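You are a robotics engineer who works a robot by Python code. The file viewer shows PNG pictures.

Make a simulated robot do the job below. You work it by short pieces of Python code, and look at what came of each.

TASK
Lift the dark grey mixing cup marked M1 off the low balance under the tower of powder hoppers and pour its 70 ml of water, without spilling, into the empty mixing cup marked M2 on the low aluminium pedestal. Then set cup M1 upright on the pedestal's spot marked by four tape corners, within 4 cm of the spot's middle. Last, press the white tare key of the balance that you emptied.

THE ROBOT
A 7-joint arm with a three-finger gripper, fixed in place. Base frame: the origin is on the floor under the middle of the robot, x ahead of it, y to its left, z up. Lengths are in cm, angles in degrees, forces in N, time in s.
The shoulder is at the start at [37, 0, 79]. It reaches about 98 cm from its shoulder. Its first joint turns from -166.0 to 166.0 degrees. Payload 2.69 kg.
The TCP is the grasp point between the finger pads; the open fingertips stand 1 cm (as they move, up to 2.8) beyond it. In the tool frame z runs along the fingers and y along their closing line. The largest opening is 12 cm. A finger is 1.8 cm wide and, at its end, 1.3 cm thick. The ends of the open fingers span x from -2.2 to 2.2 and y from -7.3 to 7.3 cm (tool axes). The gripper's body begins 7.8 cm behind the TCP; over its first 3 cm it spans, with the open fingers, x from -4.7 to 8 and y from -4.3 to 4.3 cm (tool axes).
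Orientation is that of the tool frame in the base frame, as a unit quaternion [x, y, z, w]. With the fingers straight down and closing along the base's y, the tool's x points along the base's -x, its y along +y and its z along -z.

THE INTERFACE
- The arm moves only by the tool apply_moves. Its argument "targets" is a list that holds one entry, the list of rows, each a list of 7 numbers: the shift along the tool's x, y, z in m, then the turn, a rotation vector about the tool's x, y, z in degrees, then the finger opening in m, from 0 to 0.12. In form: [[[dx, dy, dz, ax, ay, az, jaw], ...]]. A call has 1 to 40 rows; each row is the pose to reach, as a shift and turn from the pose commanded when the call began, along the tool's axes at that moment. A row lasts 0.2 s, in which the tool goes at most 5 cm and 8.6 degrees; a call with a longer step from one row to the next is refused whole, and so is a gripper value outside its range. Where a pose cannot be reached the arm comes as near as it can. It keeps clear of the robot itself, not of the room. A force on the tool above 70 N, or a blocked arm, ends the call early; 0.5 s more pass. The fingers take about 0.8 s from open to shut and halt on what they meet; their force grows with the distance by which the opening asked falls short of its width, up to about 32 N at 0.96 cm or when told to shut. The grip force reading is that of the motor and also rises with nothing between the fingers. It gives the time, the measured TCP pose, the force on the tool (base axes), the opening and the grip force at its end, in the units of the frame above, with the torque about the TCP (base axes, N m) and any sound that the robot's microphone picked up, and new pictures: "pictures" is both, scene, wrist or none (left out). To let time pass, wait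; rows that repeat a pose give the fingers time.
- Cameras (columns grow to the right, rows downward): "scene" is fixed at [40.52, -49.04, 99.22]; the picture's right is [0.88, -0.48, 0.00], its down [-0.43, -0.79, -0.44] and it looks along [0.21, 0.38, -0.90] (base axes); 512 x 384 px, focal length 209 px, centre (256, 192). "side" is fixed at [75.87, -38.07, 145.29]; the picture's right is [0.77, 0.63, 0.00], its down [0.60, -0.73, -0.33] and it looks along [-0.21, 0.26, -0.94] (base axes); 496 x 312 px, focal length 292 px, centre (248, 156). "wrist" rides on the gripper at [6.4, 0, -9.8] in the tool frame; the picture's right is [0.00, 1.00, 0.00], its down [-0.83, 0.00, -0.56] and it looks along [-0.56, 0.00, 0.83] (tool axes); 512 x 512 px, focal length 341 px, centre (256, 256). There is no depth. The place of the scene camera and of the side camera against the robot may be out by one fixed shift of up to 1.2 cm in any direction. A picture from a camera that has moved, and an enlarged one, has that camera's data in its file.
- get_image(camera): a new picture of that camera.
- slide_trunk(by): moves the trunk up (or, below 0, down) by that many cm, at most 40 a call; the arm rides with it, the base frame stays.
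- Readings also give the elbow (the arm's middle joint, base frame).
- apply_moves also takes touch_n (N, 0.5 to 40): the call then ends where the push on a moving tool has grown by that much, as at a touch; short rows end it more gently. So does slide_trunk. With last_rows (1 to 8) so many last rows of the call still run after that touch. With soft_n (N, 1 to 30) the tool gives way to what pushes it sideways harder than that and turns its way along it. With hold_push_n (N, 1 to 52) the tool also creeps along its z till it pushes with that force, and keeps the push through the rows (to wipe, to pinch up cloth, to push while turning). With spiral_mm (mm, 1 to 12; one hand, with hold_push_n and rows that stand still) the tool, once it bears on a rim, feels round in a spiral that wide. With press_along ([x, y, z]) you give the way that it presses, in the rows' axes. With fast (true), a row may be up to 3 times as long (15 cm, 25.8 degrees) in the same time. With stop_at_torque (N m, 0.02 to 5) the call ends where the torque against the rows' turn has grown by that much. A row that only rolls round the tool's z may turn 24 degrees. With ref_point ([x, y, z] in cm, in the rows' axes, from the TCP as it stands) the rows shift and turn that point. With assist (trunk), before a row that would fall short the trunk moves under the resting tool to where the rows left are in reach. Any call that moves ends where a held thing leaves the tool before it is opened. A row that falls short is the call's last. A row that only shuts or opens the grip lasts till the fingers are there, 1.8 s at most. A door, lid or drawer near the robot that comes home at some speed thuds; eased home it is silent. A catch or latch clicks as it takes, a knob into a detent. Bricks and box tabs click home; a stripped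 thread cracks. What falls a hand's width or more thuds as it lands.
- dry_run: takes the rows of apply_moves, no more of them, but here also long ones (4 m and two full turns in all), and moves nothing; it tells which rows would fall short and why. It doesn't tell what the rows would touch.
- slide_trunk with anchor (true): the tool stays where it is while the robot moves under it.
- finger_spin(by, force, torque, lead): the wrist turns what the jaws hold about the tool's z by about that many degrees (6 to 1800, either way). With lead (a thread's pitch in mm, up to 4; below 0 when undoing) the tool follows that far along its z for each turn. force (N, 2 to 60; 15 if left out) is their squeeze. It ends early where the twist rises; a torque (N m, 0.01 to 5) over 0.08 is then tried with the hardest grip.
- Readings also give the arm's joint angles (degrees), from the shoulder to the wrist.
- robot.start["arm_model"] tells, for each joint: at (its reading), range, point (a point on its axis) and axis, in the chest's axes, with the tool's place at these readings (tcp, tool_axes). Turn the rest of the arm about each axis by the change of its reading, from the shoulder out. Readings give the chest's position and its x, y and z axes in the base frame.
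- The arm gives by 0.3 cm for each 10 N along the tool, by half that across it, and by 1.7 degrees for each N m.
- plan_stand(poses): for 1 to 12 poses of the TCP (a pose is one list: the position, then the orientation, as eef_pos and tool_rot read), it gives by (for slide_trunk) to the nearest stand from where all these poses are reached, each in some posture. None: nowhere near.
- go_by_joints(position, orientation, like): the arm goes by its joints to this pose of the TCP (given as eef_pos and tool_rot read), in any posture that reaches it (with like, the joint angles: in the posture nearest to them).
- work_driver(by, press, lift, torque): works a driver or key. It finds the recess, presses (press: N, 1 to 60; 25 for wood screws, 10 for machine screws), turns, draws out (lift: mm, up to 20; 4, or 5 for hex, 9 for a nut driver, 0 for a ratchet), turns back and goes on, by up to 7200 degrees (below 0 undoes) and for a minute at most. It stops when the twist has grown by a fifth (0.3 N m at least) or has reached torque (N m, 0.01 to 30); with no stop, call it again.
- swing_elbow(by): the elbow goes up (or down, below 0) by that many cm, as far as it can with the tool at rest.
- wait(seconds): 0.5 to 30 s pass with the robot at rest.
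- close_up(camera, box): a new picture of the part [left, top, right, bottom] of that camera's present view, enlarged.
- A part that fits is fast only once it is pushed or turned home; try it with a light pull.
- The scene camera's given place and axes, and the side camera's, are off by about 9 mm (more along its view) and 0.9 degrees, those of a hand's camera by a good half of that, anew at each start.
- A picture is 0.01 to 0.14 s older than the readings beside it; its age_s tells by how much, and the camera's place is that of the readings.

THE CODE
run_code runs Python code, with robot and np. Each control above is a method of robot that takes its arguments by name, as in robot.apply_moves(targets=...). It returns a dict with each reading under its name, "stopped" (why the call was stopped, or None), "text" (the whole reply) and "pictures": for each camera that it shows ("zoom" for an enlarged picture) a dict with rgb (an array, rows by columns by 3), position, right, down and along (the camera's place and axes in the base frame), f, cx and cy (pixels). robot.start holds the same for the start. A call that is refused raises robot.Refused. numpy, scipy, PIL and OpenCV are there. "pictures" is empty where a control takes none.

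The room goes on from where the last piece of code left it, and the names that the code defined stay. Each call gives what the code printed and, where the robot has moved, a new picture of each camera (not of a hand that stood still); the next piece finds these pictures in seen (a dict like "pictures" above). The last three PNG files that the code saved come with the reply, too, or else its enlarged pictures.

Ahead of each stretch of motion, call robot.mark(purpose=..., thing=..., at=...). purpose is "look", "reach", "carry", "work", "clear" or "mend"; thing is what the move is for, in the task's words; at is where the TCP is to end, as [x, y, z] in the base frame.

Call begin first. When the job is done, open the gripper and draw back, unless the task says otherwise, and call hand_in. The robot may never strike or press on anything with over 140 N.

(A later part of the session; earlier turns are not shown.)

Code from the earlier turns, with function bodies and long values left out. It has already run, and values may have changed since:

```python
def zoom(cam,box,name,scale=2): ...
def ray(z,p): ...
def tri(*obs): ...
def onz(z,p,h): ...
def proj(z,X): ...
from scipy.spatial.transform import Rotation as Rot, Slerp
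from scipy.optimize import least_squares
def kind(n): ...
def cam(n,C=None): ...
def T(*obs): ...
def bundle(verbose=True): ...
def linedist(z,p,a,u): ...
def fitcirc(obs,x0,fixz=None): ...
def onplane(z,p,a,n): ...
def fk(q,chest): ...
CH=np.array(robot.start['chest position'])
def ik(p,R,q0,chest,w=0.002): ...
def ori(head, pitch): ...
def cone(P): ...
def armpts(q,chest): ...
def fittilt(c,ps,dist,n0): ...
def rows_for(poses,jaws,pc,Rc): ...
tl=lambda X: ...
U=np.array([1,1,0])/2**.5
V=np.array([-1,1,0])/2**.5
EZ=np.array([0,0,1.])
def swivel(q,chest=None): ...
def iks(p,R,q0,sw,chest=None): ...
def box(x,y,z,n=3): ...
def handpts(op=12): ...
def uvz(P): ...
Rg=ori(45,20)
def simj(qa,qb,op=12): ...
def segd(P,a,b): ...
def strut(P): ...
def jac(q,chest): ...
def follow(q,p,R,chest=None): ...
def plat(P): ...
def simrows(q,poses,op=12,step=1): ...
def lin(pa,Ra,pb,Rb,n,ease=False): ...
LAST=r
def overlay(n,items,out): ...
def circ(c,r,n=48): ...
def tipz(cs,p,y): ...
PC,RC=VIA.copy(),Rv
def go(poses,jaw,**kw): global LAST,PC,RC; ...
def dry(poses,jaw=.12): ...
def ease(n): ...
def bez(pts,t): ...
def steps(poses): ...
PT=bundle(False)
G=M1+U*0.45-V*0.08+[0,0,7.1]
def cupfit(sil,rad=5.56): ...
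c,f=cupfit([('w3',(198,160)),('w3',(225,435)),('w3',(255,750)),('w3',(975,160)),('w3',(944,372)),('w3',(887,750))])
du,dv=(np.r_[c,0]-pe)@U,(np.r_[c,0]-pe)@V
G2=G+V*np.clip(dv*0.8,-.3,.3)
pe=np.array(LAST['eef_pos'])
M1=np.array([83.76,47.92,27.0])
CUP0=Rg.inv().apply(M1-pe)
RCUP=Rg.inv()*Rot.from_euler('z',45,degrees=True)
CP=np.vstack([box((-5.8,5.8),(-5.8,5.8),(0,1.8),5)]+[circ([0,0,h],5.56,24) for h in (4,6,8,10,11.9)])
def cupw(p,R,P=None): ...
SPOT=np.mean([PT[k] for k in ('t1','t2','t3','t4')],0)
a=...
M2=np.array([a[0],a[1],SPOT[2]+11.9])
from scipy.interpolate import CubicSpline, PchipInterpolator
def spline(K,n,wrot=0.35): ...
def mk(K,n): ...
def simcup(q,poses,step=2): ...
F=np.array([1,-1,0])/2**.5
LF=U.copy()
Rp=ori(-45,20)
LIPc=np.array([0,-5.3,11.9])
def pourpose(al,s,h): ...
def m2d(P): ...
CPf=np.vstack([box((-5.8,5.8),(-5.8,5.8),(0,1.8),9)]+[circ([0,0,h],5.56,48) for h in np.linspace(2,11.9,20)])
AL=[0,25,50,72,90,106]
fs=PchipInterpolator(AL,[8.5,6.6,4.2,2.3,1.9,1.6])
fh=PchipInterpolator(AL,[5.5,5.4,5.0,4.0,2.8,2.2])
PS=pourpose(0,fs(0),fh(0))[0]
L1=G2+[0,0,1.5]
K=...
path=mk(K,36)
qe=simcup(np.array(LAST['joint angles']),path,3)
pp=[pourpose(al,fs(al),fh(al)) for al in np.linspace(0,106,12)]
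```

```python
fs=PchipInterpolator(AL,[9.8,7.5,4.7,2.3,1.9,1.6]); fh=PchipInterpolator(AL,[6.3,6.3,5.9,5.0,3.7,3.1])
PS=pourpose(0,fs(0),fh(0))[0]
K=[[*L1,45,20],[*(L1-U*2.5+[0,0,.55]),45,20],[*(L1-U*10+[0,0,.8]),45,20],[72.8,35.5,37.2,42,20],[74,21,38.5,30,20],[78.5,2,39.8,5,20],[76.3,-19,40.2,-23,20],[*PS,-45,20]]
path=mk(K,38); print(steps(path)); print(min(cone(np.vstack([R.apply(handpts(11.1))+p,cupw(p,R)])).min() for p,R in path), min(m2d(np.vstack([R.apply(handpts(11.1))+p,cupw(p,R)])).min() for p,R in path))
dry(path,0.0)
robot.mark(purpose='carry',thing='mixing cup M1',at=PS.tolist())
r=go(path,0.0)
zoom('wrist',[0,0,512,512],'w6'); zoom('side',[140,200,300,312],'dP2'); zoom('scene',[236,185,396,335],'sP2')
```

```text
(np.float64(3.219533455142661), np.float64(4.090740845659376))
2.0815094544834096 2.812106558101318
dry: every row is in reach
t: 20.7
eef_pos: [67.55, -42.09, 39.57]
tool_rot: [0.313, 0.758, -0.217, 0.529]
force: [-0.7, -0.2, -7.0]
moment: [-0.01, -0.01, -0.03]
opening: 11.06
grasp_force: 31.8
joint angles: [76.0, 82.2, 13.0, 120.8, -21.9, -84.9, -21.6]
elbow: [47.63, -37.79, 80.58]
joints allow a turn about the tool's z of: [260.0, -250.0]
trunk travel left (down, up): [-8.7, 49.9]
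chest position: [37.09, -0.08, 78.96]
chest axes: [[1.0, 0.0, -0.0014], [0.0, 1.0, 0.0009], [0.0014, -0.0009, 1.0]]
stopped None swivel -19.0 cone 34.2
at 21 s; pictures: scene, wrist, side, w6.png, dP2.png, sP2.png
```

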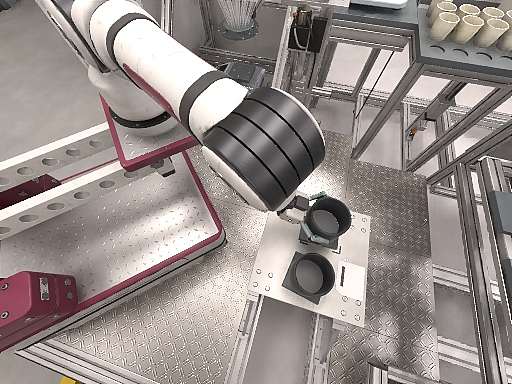

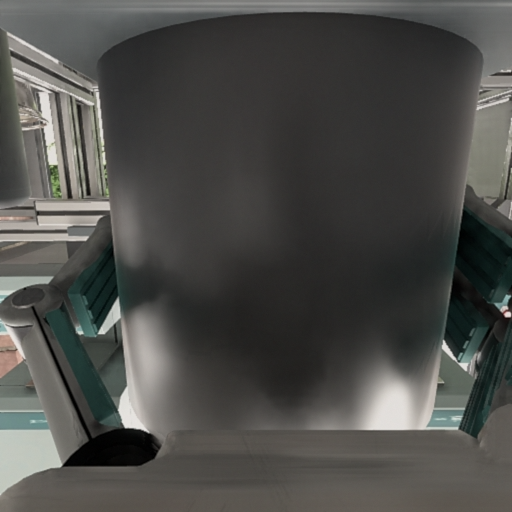

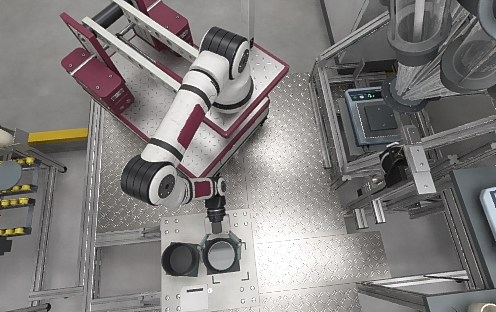

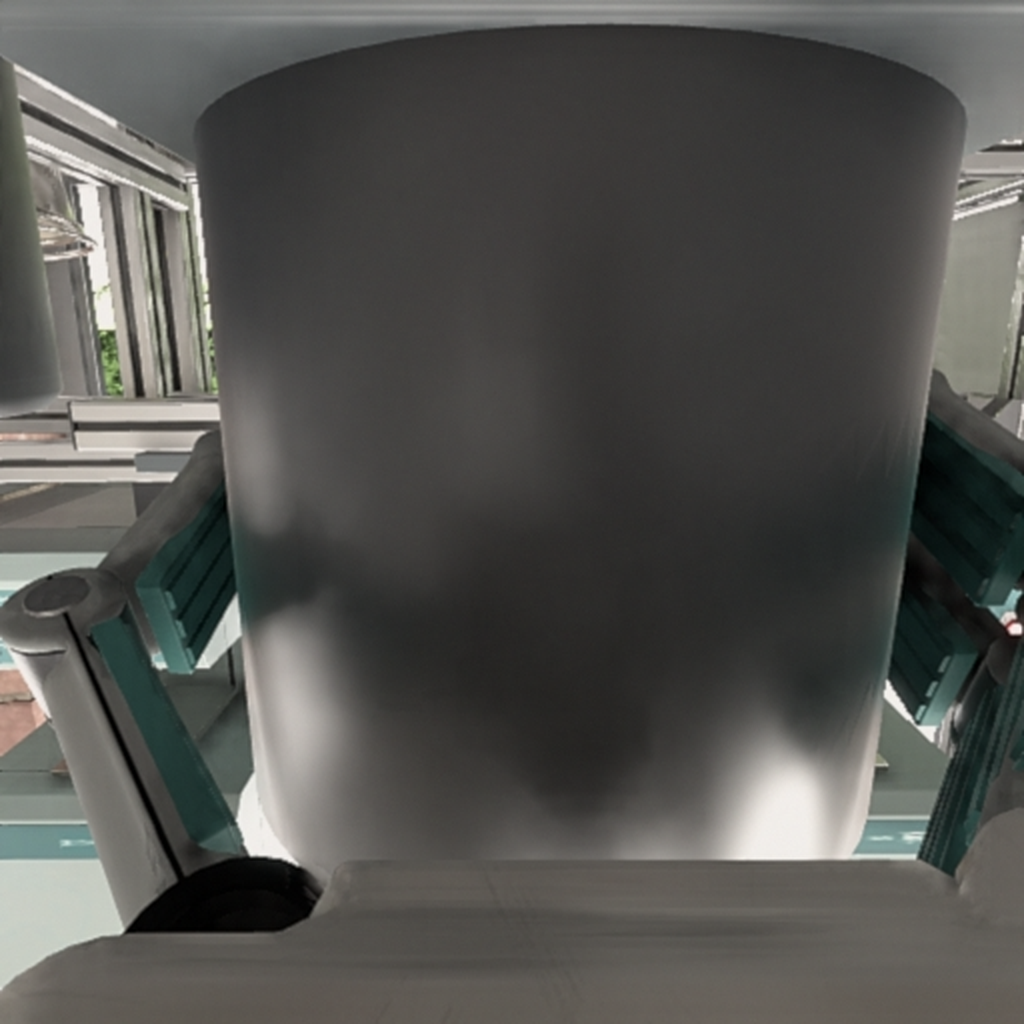

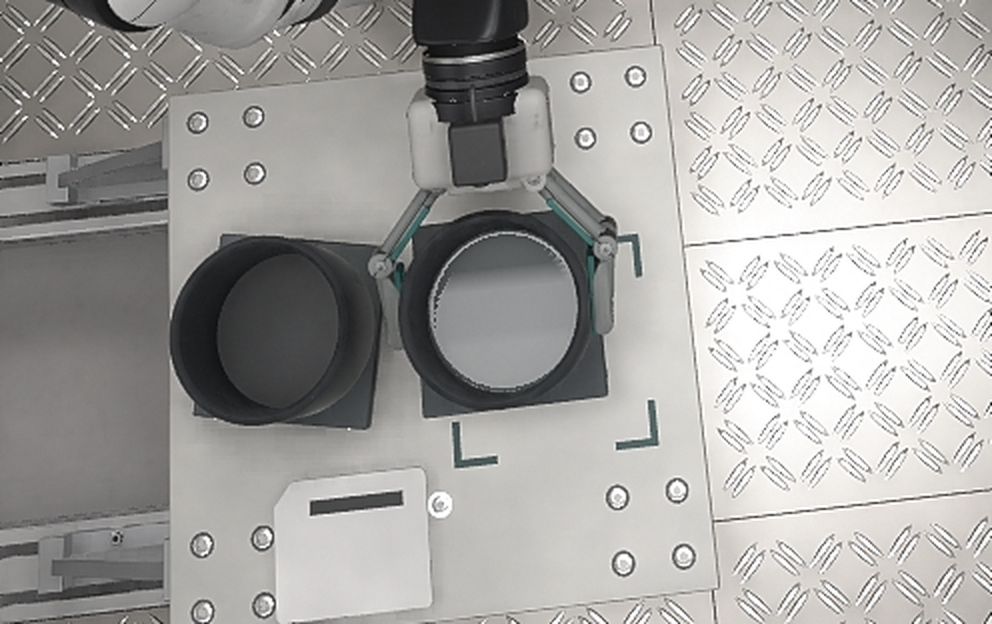

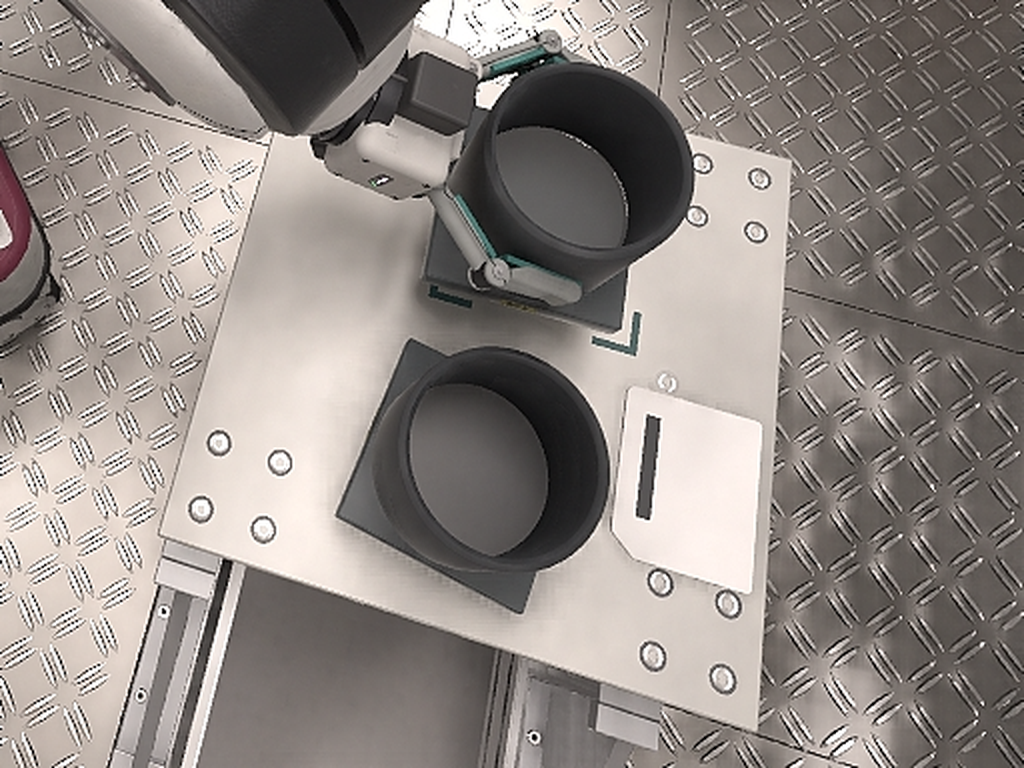

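```python
pe=np.array(LAST['eef_pos']); Re=Rot.from_quat(LAST['tool_rot'])
print('pred rim',cupw(pe,Re,np.array([0,0,11.9])))
print('corner',T(('sP2',(622,330)),('dP2',(423,417))),cupw(pe,Re,np.array([5.75,-5.75,1.8])))
zoom('scene',[292,186,362,256],'sM3'); zoom('side',[190,222,256,286],'dM3')
it=[cupw(pe,Re,circ([0,0,11.8],5.55)),cupw(pe,Re,circ([0,0,11.8],4.9)),cupw(pe,Re,box((-5.75,5.75),(-5.75,5.75),(0,1.8),2))]
overlay('sM3',it,'sM3.png'); overlay('dM3',it,'dM3.png')
zoom('side',[336,80,416,150],'dBal')
```

```text
pred rim [ 67.1  -41.8   44.34]
corner (array([ 67.41, -50.16,  34.47]), [0.04, 0.04]) [ 67.11 -49.89  34.21]
at 21 s; pictures: sM3.png, dM3.png, dBal.png
```

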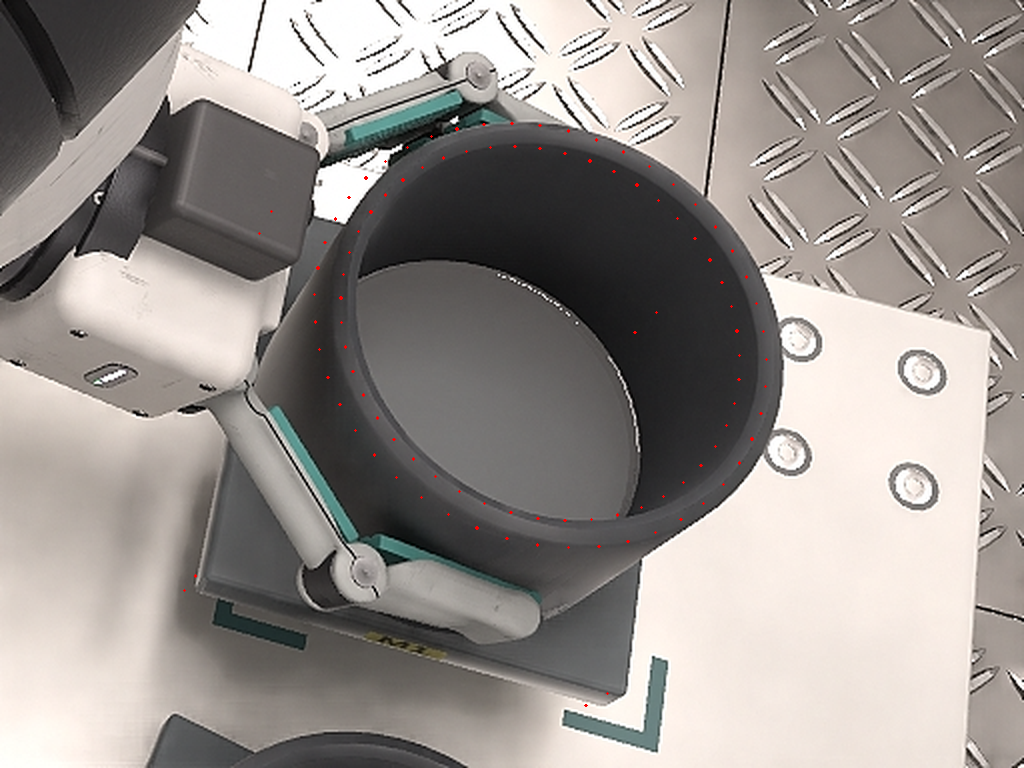

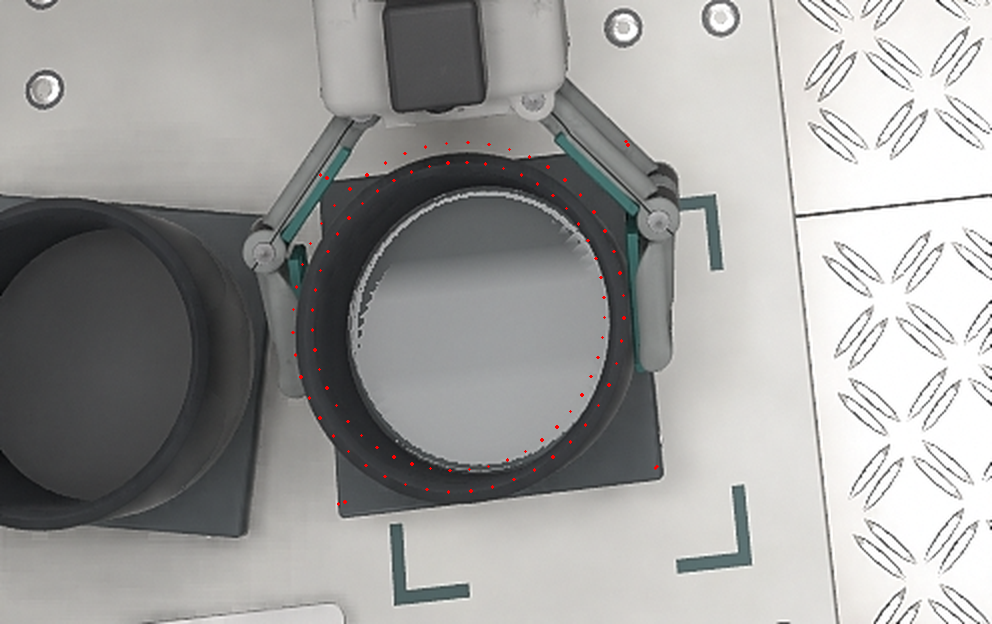

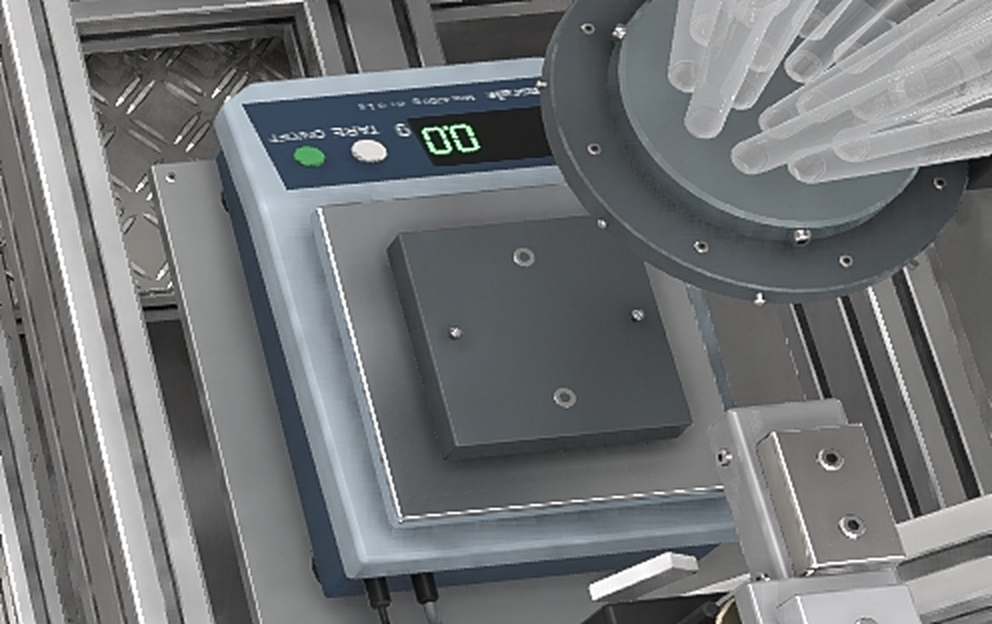

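```python
OFF=np.array([0.35,-0.25,0.0]); M2=M2-OFF-[0,0,0.1]; SPOTA=SPOT-OFF-[0,0,.25]
def pp_(als): return [pourpose(a,fs(a),fh(a)) for a in als]
for a,(p,R) in zip((0,20,40,55,62,72,80,90,98,106),pp_((0,20,40,55,62,72,80,90,98,106))):
    print(a,p,'hand',m2d(R.apply(handpts(11.1))+p).min().round(2),'cup',m2d(cupw(p,R,CPf)).min().round(2))
path=pp_(62*ease(16)); print(steps(path)); dry(path+pp_([72,80,90,98,106]),0.0)
robot.mark(purpose='work',thing='pour the water of cup M1 into cup M2',at=pp_([106])[0][0].tolist())
r=go(path,0.0)
zoom('wrist',[0,0,512,512],'w7'); zoom('side',[150,215,250,295],'dP3'); zoom('scene',[266,200,386,310],'sP3')
```

```text
0 [ 67.21 -41.71  39.61] hand 2.81 cup 3.74
20 [ 66.86 -42.06  41.75] hand 2.51 cup 4.19
40 [ 65.69 -43.24  44.03] hand 2.13 cup 3.9
55 [ 64.3  -44.62  45.53] hand 1.77 cup 3.62
62 [ 63.47 -45.45  46.1 ] hand 1.62 cup 3.46
72 [ 62.47 -46.45  46.75] hand 1.54 cup 3.49
80 [ 61.92 -47.    47.  ] hand 1.4 cup 3.49
90 [ 61.18 -47.75  47.19] hand 1.26 cup 3.44
98 [ 60.5  -48.42  47.44] hand 1.2 cup 3.09
106 [ 59.78 -49.14  47.69] hand 1.3 cup 2.85
(np.float64(0.8609703869640289), np.float64(5.782226562499997))
dry: every row is in reach
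t: 25.0
eef_pos: [63.39, -45.39, 46.06]
tool_rot: [0.542, 0.537, 0.2, 0.615]
force: [-0.2, -0.3, -7.7]
moment: [-0.17, 0.2, 0.0]
opening: 11.06
grasp_force: 31.8
joint angles: [100.8, 79.2, 19.4, 116.7, -61.4, -69.5, 41.0]
elbow: [30.88, -38.71, 83.06]
joints allow a turn about the tool's z of: [190.0, -260.0]
trunk travel left (down, up): [-8.7, 49.9]
chest position: [37.06, -0.1, 78.96]
chest axes: [[1.0, 0.0, -0.0012], [0.0, 1.0, 0.001], [0.0012, -0.001, 1.0]]
stopped None swivel -25.0 cone 34.2
at 25 s; pictures: scene, wrist, side, w7.png, dP3.png, sP3.png
```

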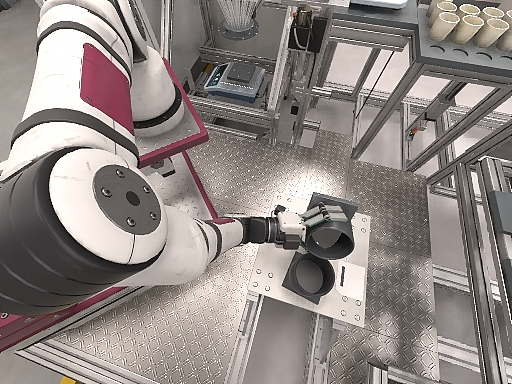

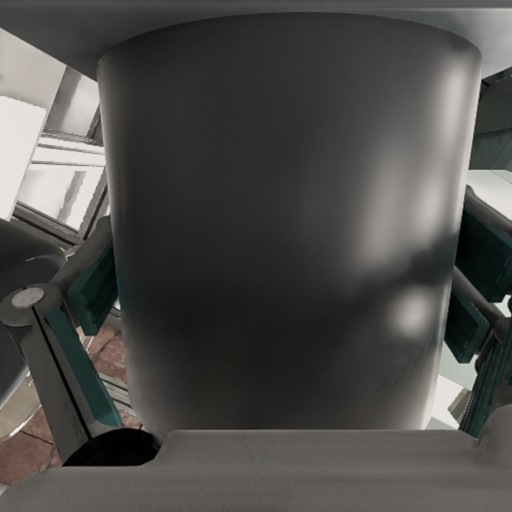

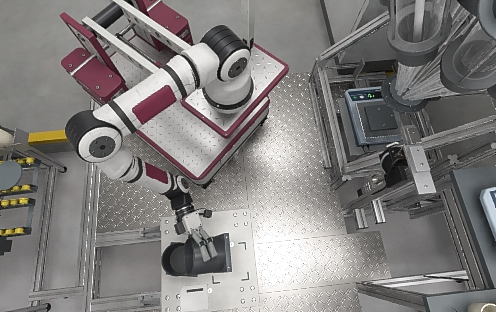

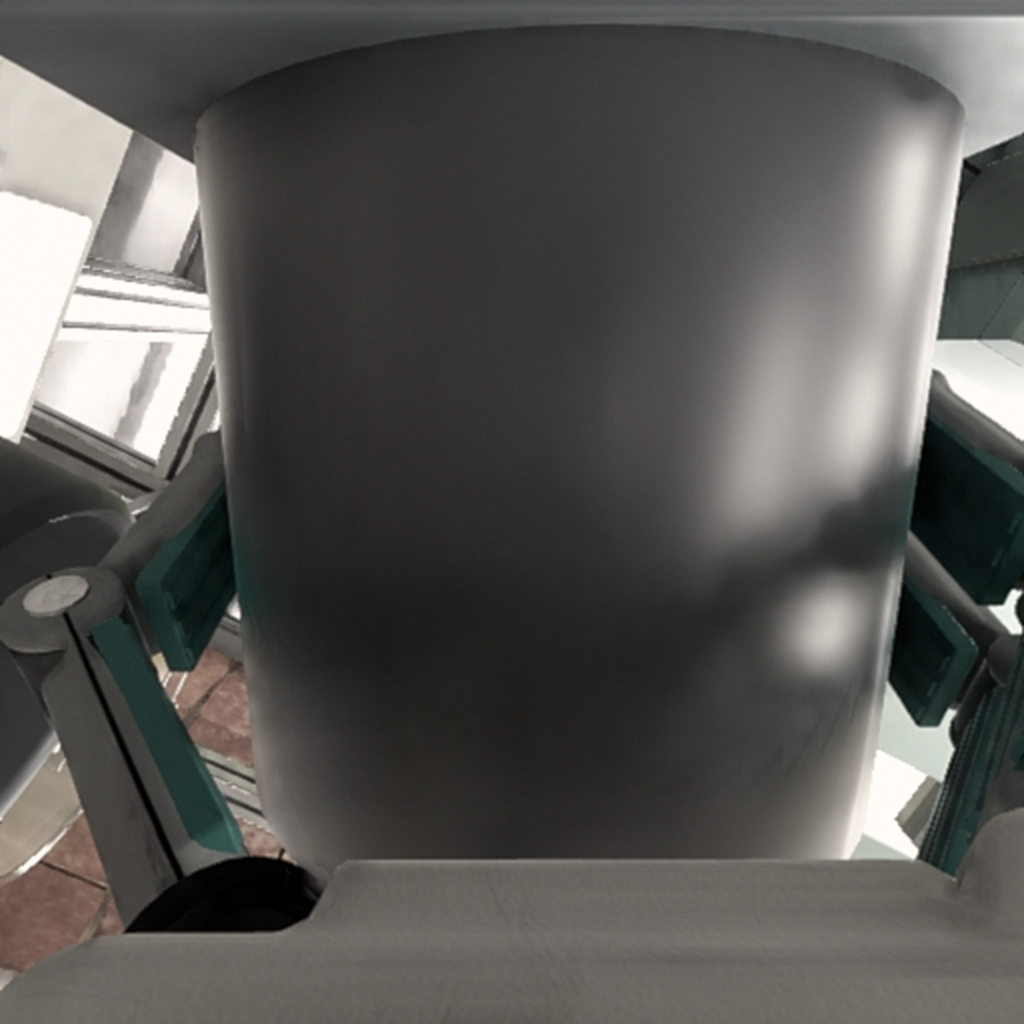

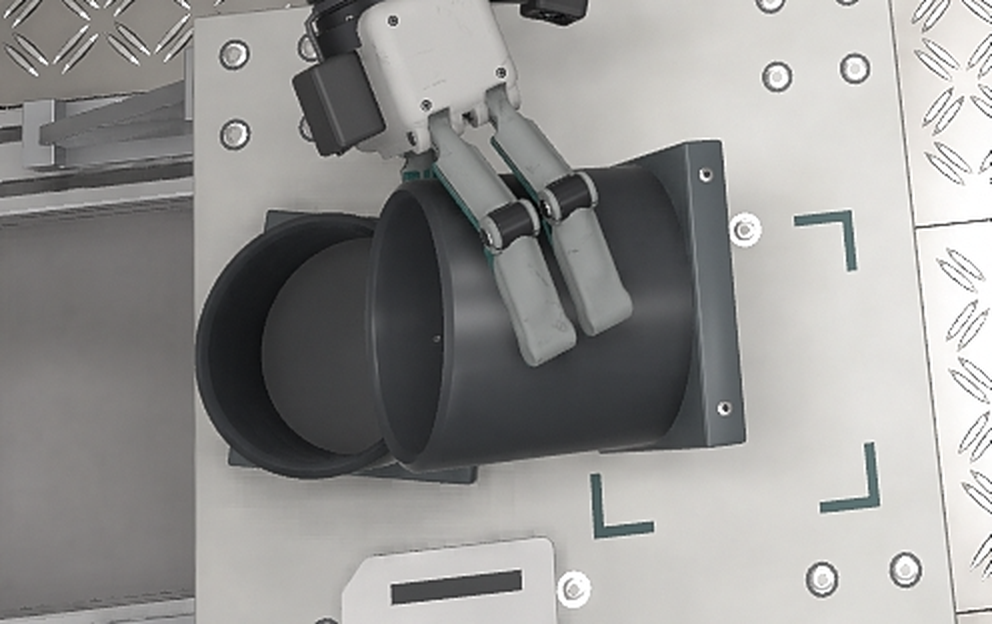

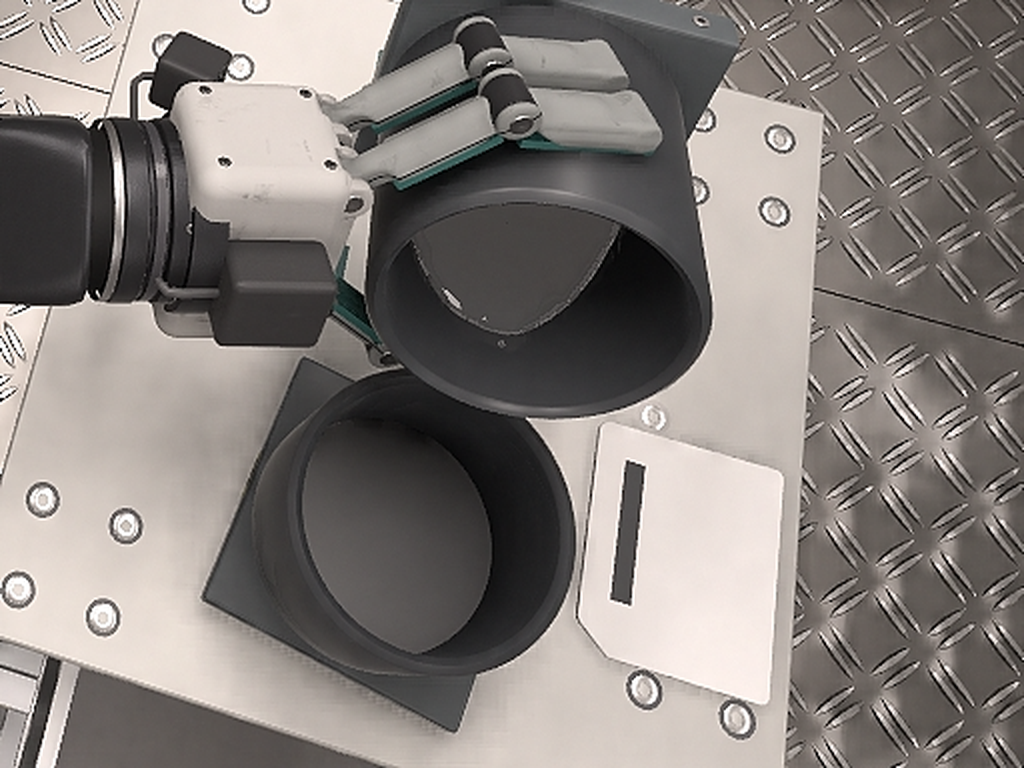

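```python
lip,e=T(('sP3',(520,408)),('dP3',(372,343))); drop,e2=T(('sP3',(501,344)),('dP3',(436,339)))
for X in (lip,drop): d=X-(M2+OFF); print('ahead',d@F,'left',d@LF,'up',d[2])
assert abs((drop-M2-OFF)@F)<1.0 and (lip-M2-OFF)@LF<4
fs0,fh0=fs,fh
fs=PchipInterpolator([0,25,50,62,72,90,106],[9.8,7.5,4.7,float(fs0(62)),1.8,1.4,1.1]); fh=PchipInterpolator([0,25,50,62,72,90,106],[6.3,6.3,5.9,float(fh0(62)),5.0,3.7,3.1])
print([m2d(R.apply(handpts(11.1))+p).min().round(2) for p,R in pp_((62,68,72,80,90,98,106))])
als=np.r_[62.7,64,65.5,67,68.4,69.6,np.linspace(70.6,90,25),91.2,92.8,94.8,97,99.4,101.8,103.8,105.3,106]
r=go(pp_(als),0.0)
r=robot.wait(seconds=2.0); print(r['text'])
zoom('side',[150,215,250,295],'dP3'); zoom('scene',[266,200,386,310],'sP3')
```

```text
ahead 0.6638686280336293 left 3.5505004203447905 up 6.969798797258576
ahead 0.46941603909259555 left 5.976744447434024 up 4.836053172047642
[np.float64(1.62), np.float64(1.42), np.float64(1.38), np.float64(1.37), np.float64(1.26), np.float64(1.2), np.float64(1.29)]
t: 33.8
eef_pos: [59.4, -49.55, 47.64]
tool_rot: [0.614, 0.28, 0.472, 0.568]
force: [-0.3, -1.3, -6.6]
moment: [-0.17, 0.15, 0.02]
opening: 11.06
grasp_force: 31.7
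joint angles: [110.0, 86.3, 22.3, 104.5, -79.4, -74.8, 91.4]
elbow: [24.64, -37.48, 77.97]
joints allow a turn about the tool's z of: [80.0, -280.0]
trunk travel left (down, up): [-8.7, 49.9]
chest position: [37.05, -0.1, 78.97]
chest axes: [[1.0, 0.0, -0.0011], [0.0, 1.0, 0.0011], [0.0011, -0.0011, 1.0]]
stopped None swivel -30.0 cone 34.2
t: 35.9
eef_pos: [59.42, -49.54, 47.64]
tool_rot: [0.614, 0.28, 0.472, 0.568]
force: [0.7, 0.4, -5.9]
mean force: [0.01, 0.09, -6.1]
moment: [-0.19, 0.16, 0.01]
opening: 11.06
grasp_force: 31.6
joint angles: [110.0, 86.3, 22.3, 104.6, -79.3, -74.8, 91.4]
elbow: [24.64, -37.48, 77.97]
trunk travel left (down, up): [-8.7, 49.9]
chest position: [37.05, -0.1, 78.97]
chest axes: [[1.0, 0.0, -0.0011], [0.0, 1.0, 0.0011], [0.0011, -0.0011, 1.0]]
at 36 s; pictures: scene, wrist, side, dP3.png, sP3.png
```

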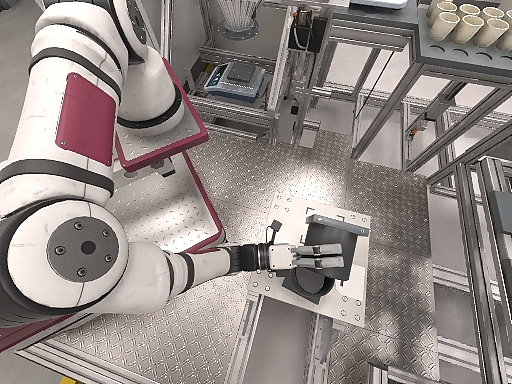

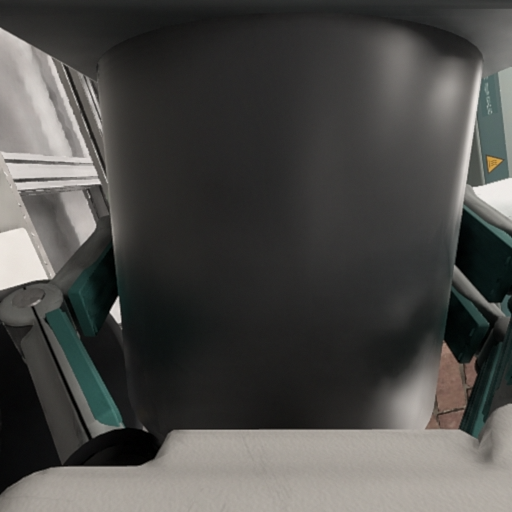

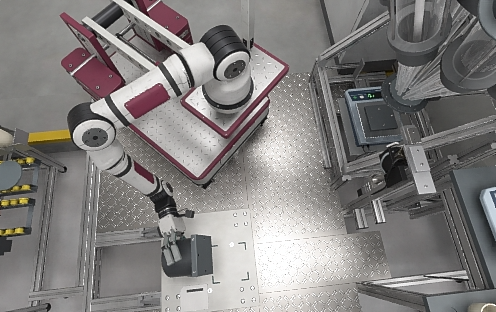

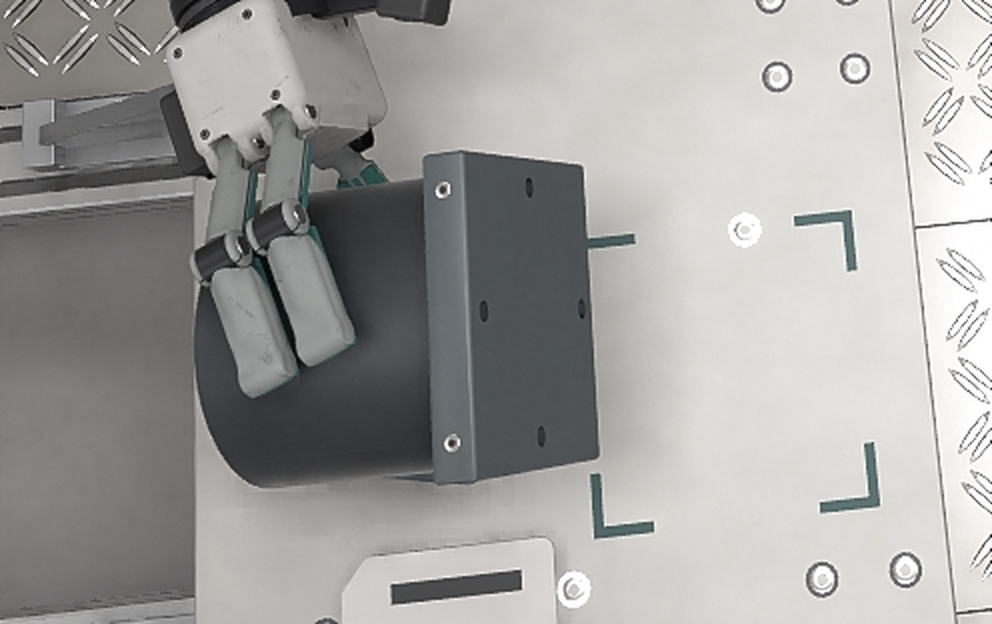

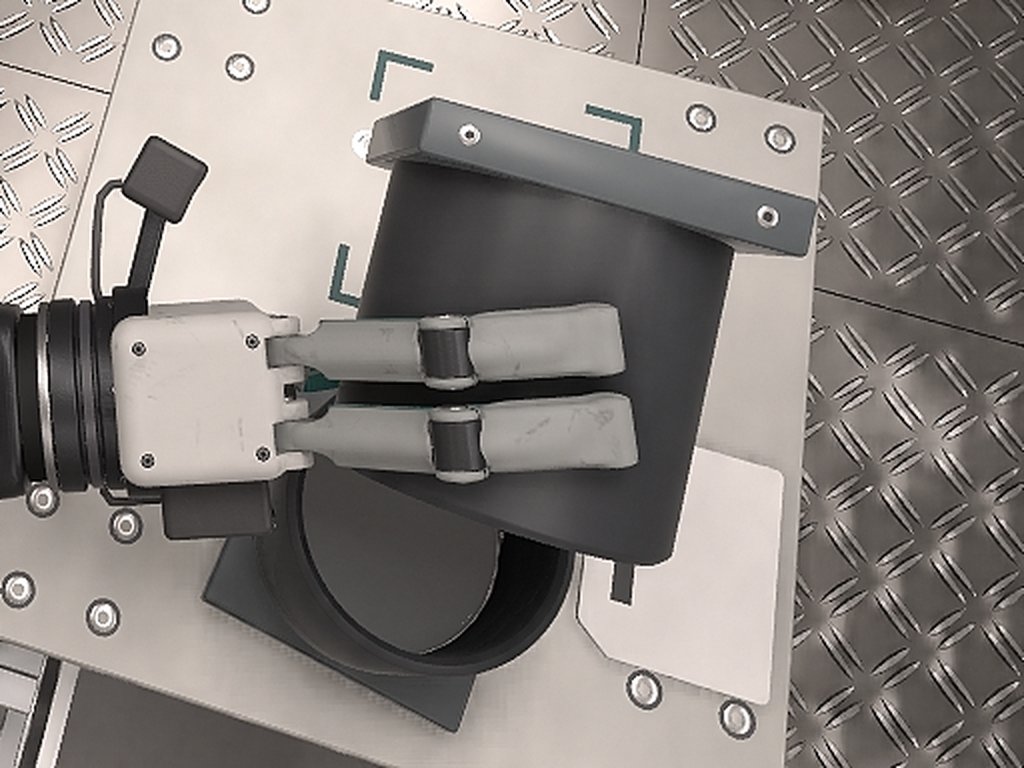

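```python
SET=SPOTA+F*0.4-Rp.apply(CUP0); print(SET)
als=106*(1-ease(24)); path=pp_(als)
dl=SET-path[-1][0]; dl[2]=0
path=[(p+dl*np.clip((60-a)/60,0,1)**1.5,R) for a,(p,R) in zip(als,path)]
drop=path[-1][0][2]-(SET[2]+1.3)
path=path+[path[-1]]*4
e_=np.r_[np.zeros(len(path)-8),ease(8)]
path=[(p-EZ*drop*k,R) for k,(p,R) in zip(e_,path)]
print(steps(path),min(m2d(np.vstack([R.apply(handpts(11.1))+p,cupw(p,R,CPf)])).min() for p,R in path),min(cupw(p,R)[:,2].min() for p,R in path)); dry(path,0.0)
robot.mark(purpose='carry',thing='cup M1 to the taped spot',at=SET.tolist())
r=go(path,0.0)
zoom('side',[150,215,260,295],'dP3'); zoom('scene',[266,190,386,310],'sP3')
```

```text
[ 70.95 -42.73  33.16]
(np.float64(1.3599304777619077), np.float64(6.609664351851857)) 1.1967093061781 27.331916342002067
dry: every row is in reach
t: 41.8
eef_pos: [70.79, -42.68, 34.46]
tool_rot: [0.314, 0.758, -0.218, 0.53]
force: [-0.5, 0.1, -5.6]
moment: [0.02, 0.0, 0.0]
opening: 11.06
grasp_force: 32.0
joint angles: [72.0, 89.0, 13.7, 110.3, -19.6, -82.5, -20.5]
elbow: [50.12, -37.18, 75.89]
joints allow a turn about the tool's z of: [250.0, -240.0]
trunk travel left (down, up): [-8.7, 49.9]
chest position: [37.06, -0.05, 78.87]
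chest axes: [[1.0, 0.0, -0.0014], [0.0, 1.0, 0.0009], [0.0014, -0.0009, 1.0]]
stopped None swivel -21.0 cone 34.2
at 42 s; pictures: scene, wrist, side, dP3.png, sP3.png
```

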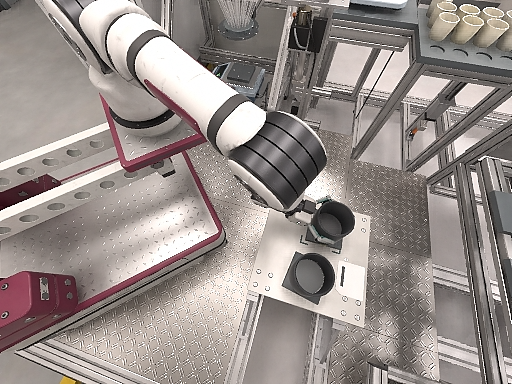

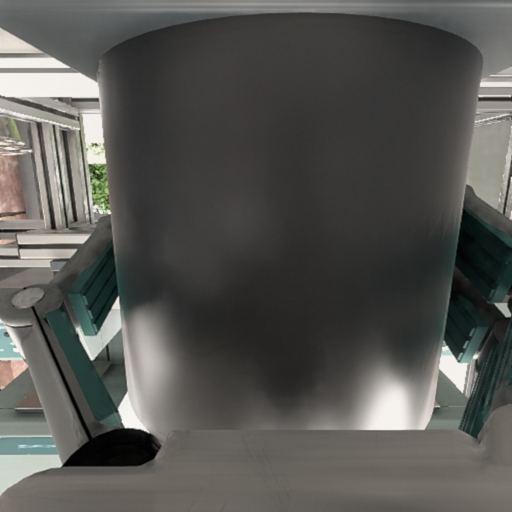

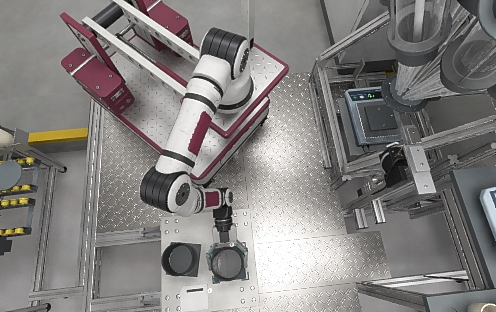

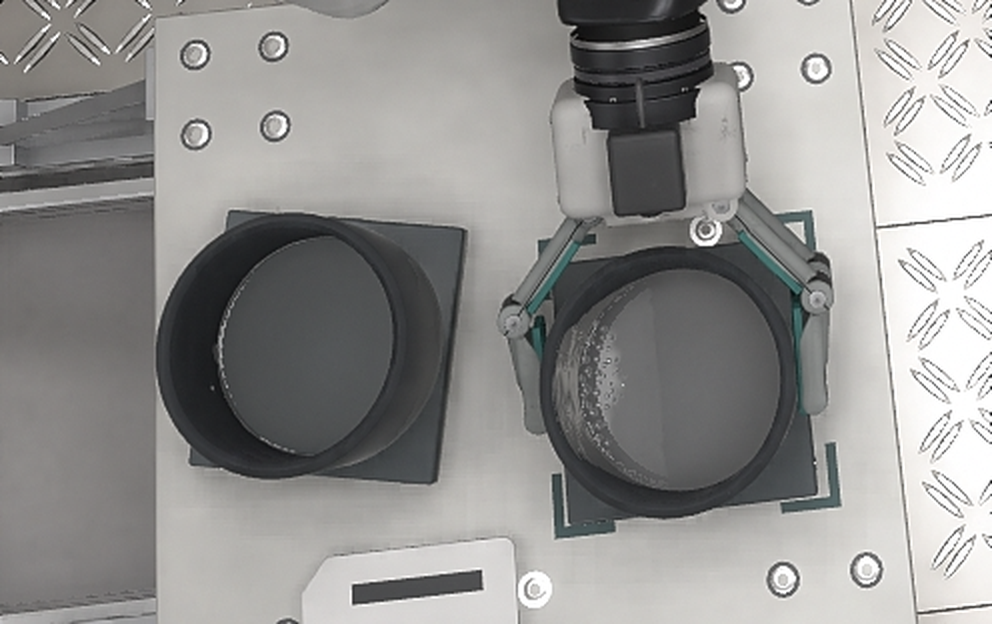

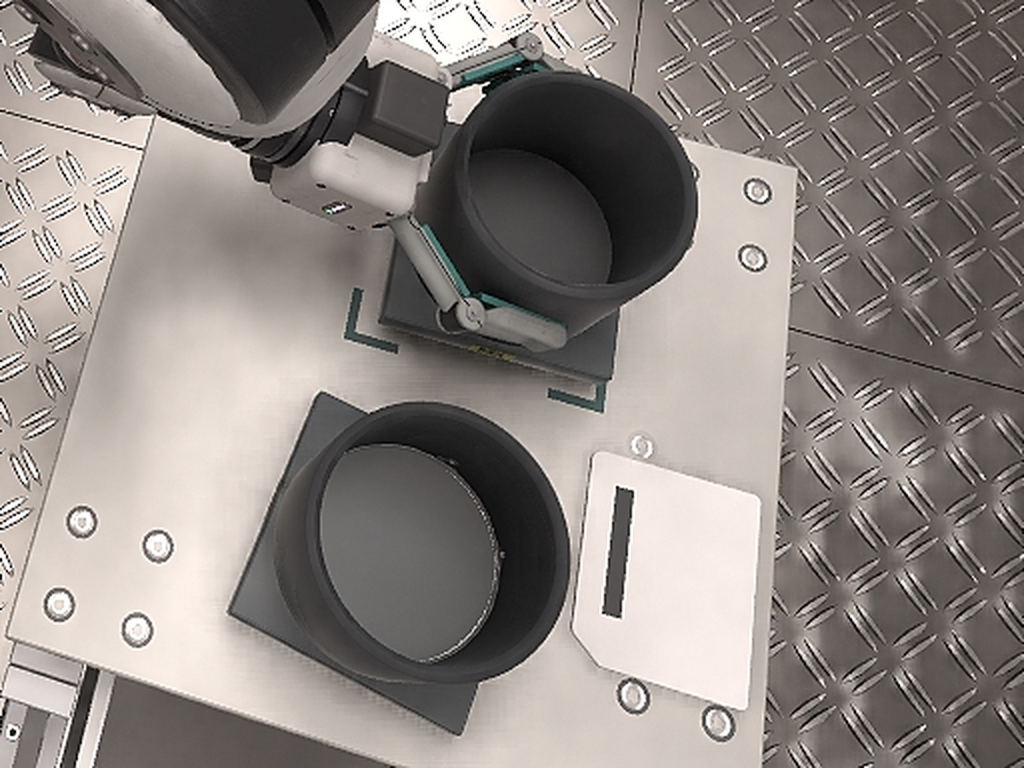

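```python
r=go(lin(PC,RC,SET-EZ*0.7,Rp,10),0.0,touch_n=4.0)
print(T(('sP3',(611,380)),('dP3',(568,522))))
```

```text
t: 44.0
eef_pos: [70.86, -42.76, 33.29]
tool_rot: [0.312, 0.757, -0.22, 0.53]
force: [0.6, 0.2, -2.7]
moment: [0.09, 0.13, 0.0]
opening: 11.06
grasp_force: 32.3
joint angles: [72.1, 90.5, 13.8, 108.8, -19.9, -82.4, -21.0]
elbow: [50.04, -37.31, 74.61]
joints allow a turn about the tool's z of: [240.0, -240.0]
trunk travel left (down, up): [-8.5, 50.1]
chest position: [37.2, -0.06, 78.67]
chest axes: [[1.0, 0.0, -0.0013], [0.0, 1.0, 0.0009], [0.0013, -0.0009, 1.0]]
stopped in row 8: the force on the tool changed by as much as was asked; the commanded pose now lies on the row's line, as far along as the tool got
stopped stopped in row 8: the force on the tool changed by as much as was asked; the commanded pose now lies on the row's line, as far along as the tool got swivel -21.0 cone 34.2
(array([ 70.67, -50.83,  29.36]), [0.03, 0.03])
at 44 s; pictures: scene, wrist, side
```

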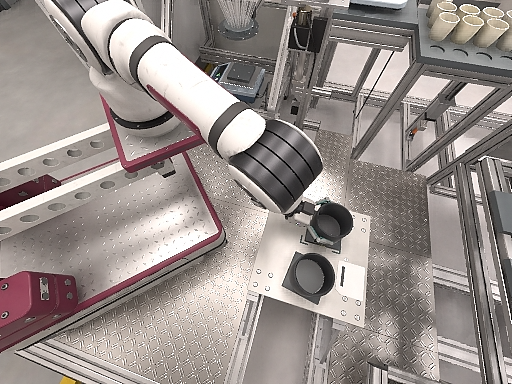

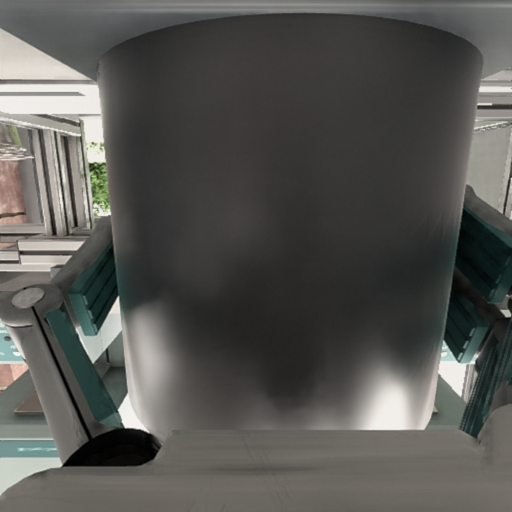

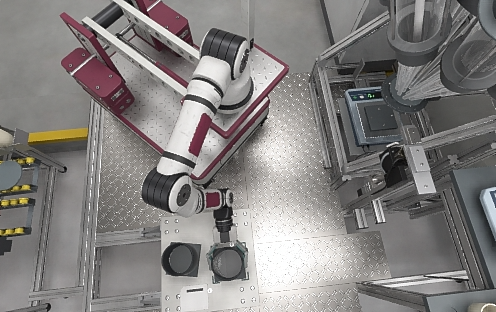

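```python
PC=np.r_[SET[:2],PC[2]]; RC=Rp
robot.mark(purpose='clear',thing='mixing cup M1',at=(PC-F*9+EZ*2).tolist())
P_=PC-EZ*0.08
r=go([(P_,Rp)]*3,[0.0,0.12,0.12])
zoom('wrist',[0,0,512,512],'w8'); zoom('side',[150,215,260,295],'dP3')
pan=[T(('sA',p),('dA',q)) for p,q in [((103,609),(103,106)),((220,590),(148,190)),((203,496),(264,121)),((246,504),(292,167))]]
print(pan)
X=np.array([p[0] for p in pan]); d=X[1]-X[0]; print('slope',np.degrees(np.arctan2(d[2],-d@V)))
zoom('scene',[200,60,240,95],'sK')
```

```text
t: 44.8
eef_pos: [70.95, -42.87, 33.17]
tool_rot: [0.312, 0.757, -0.22, 0.53]
force: [0.9, 0.1, -0.9]
mean force: [-0.07, 0.09, -0.28]
moment: [0.0, 0.01, 0.02]
opening: 12.02
grasp_force: 0.1
joint angles: [72.0, 90.6, 13.8, 108.6, -19.8, -82.3, -20.9]
elbow: [50.12, -37.11, 74.62]
joints allow a turn about the tool's z of: [240.0, -240.0]
trunk travel left (down, up): [-8.5, 50.1]
chest position: [37.19, -0.05, 78.68]
chest axes: [[1.0, 0.0, -0.0012], [0.0, 1.0, 0.0008], [0.0012, -0.0008, 1.0]]
stopped None swivel -21.0 cone 34.2
[(array([64.23, 53.99, 20.73]), [0.04, 0.04]), (array([69.18, 49.3 , 23.12]), [0.0, 0.0]), (array([71.71, 57.68, 22.13]), [0.02, 0.02]), (array([74.14, 57.39, 20.86]), [0.34, 0.34])]
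slope 19.33146511768911
at 45 s; pictures: scene, wrist, side, w8.png, dP3.png, sK.png
```

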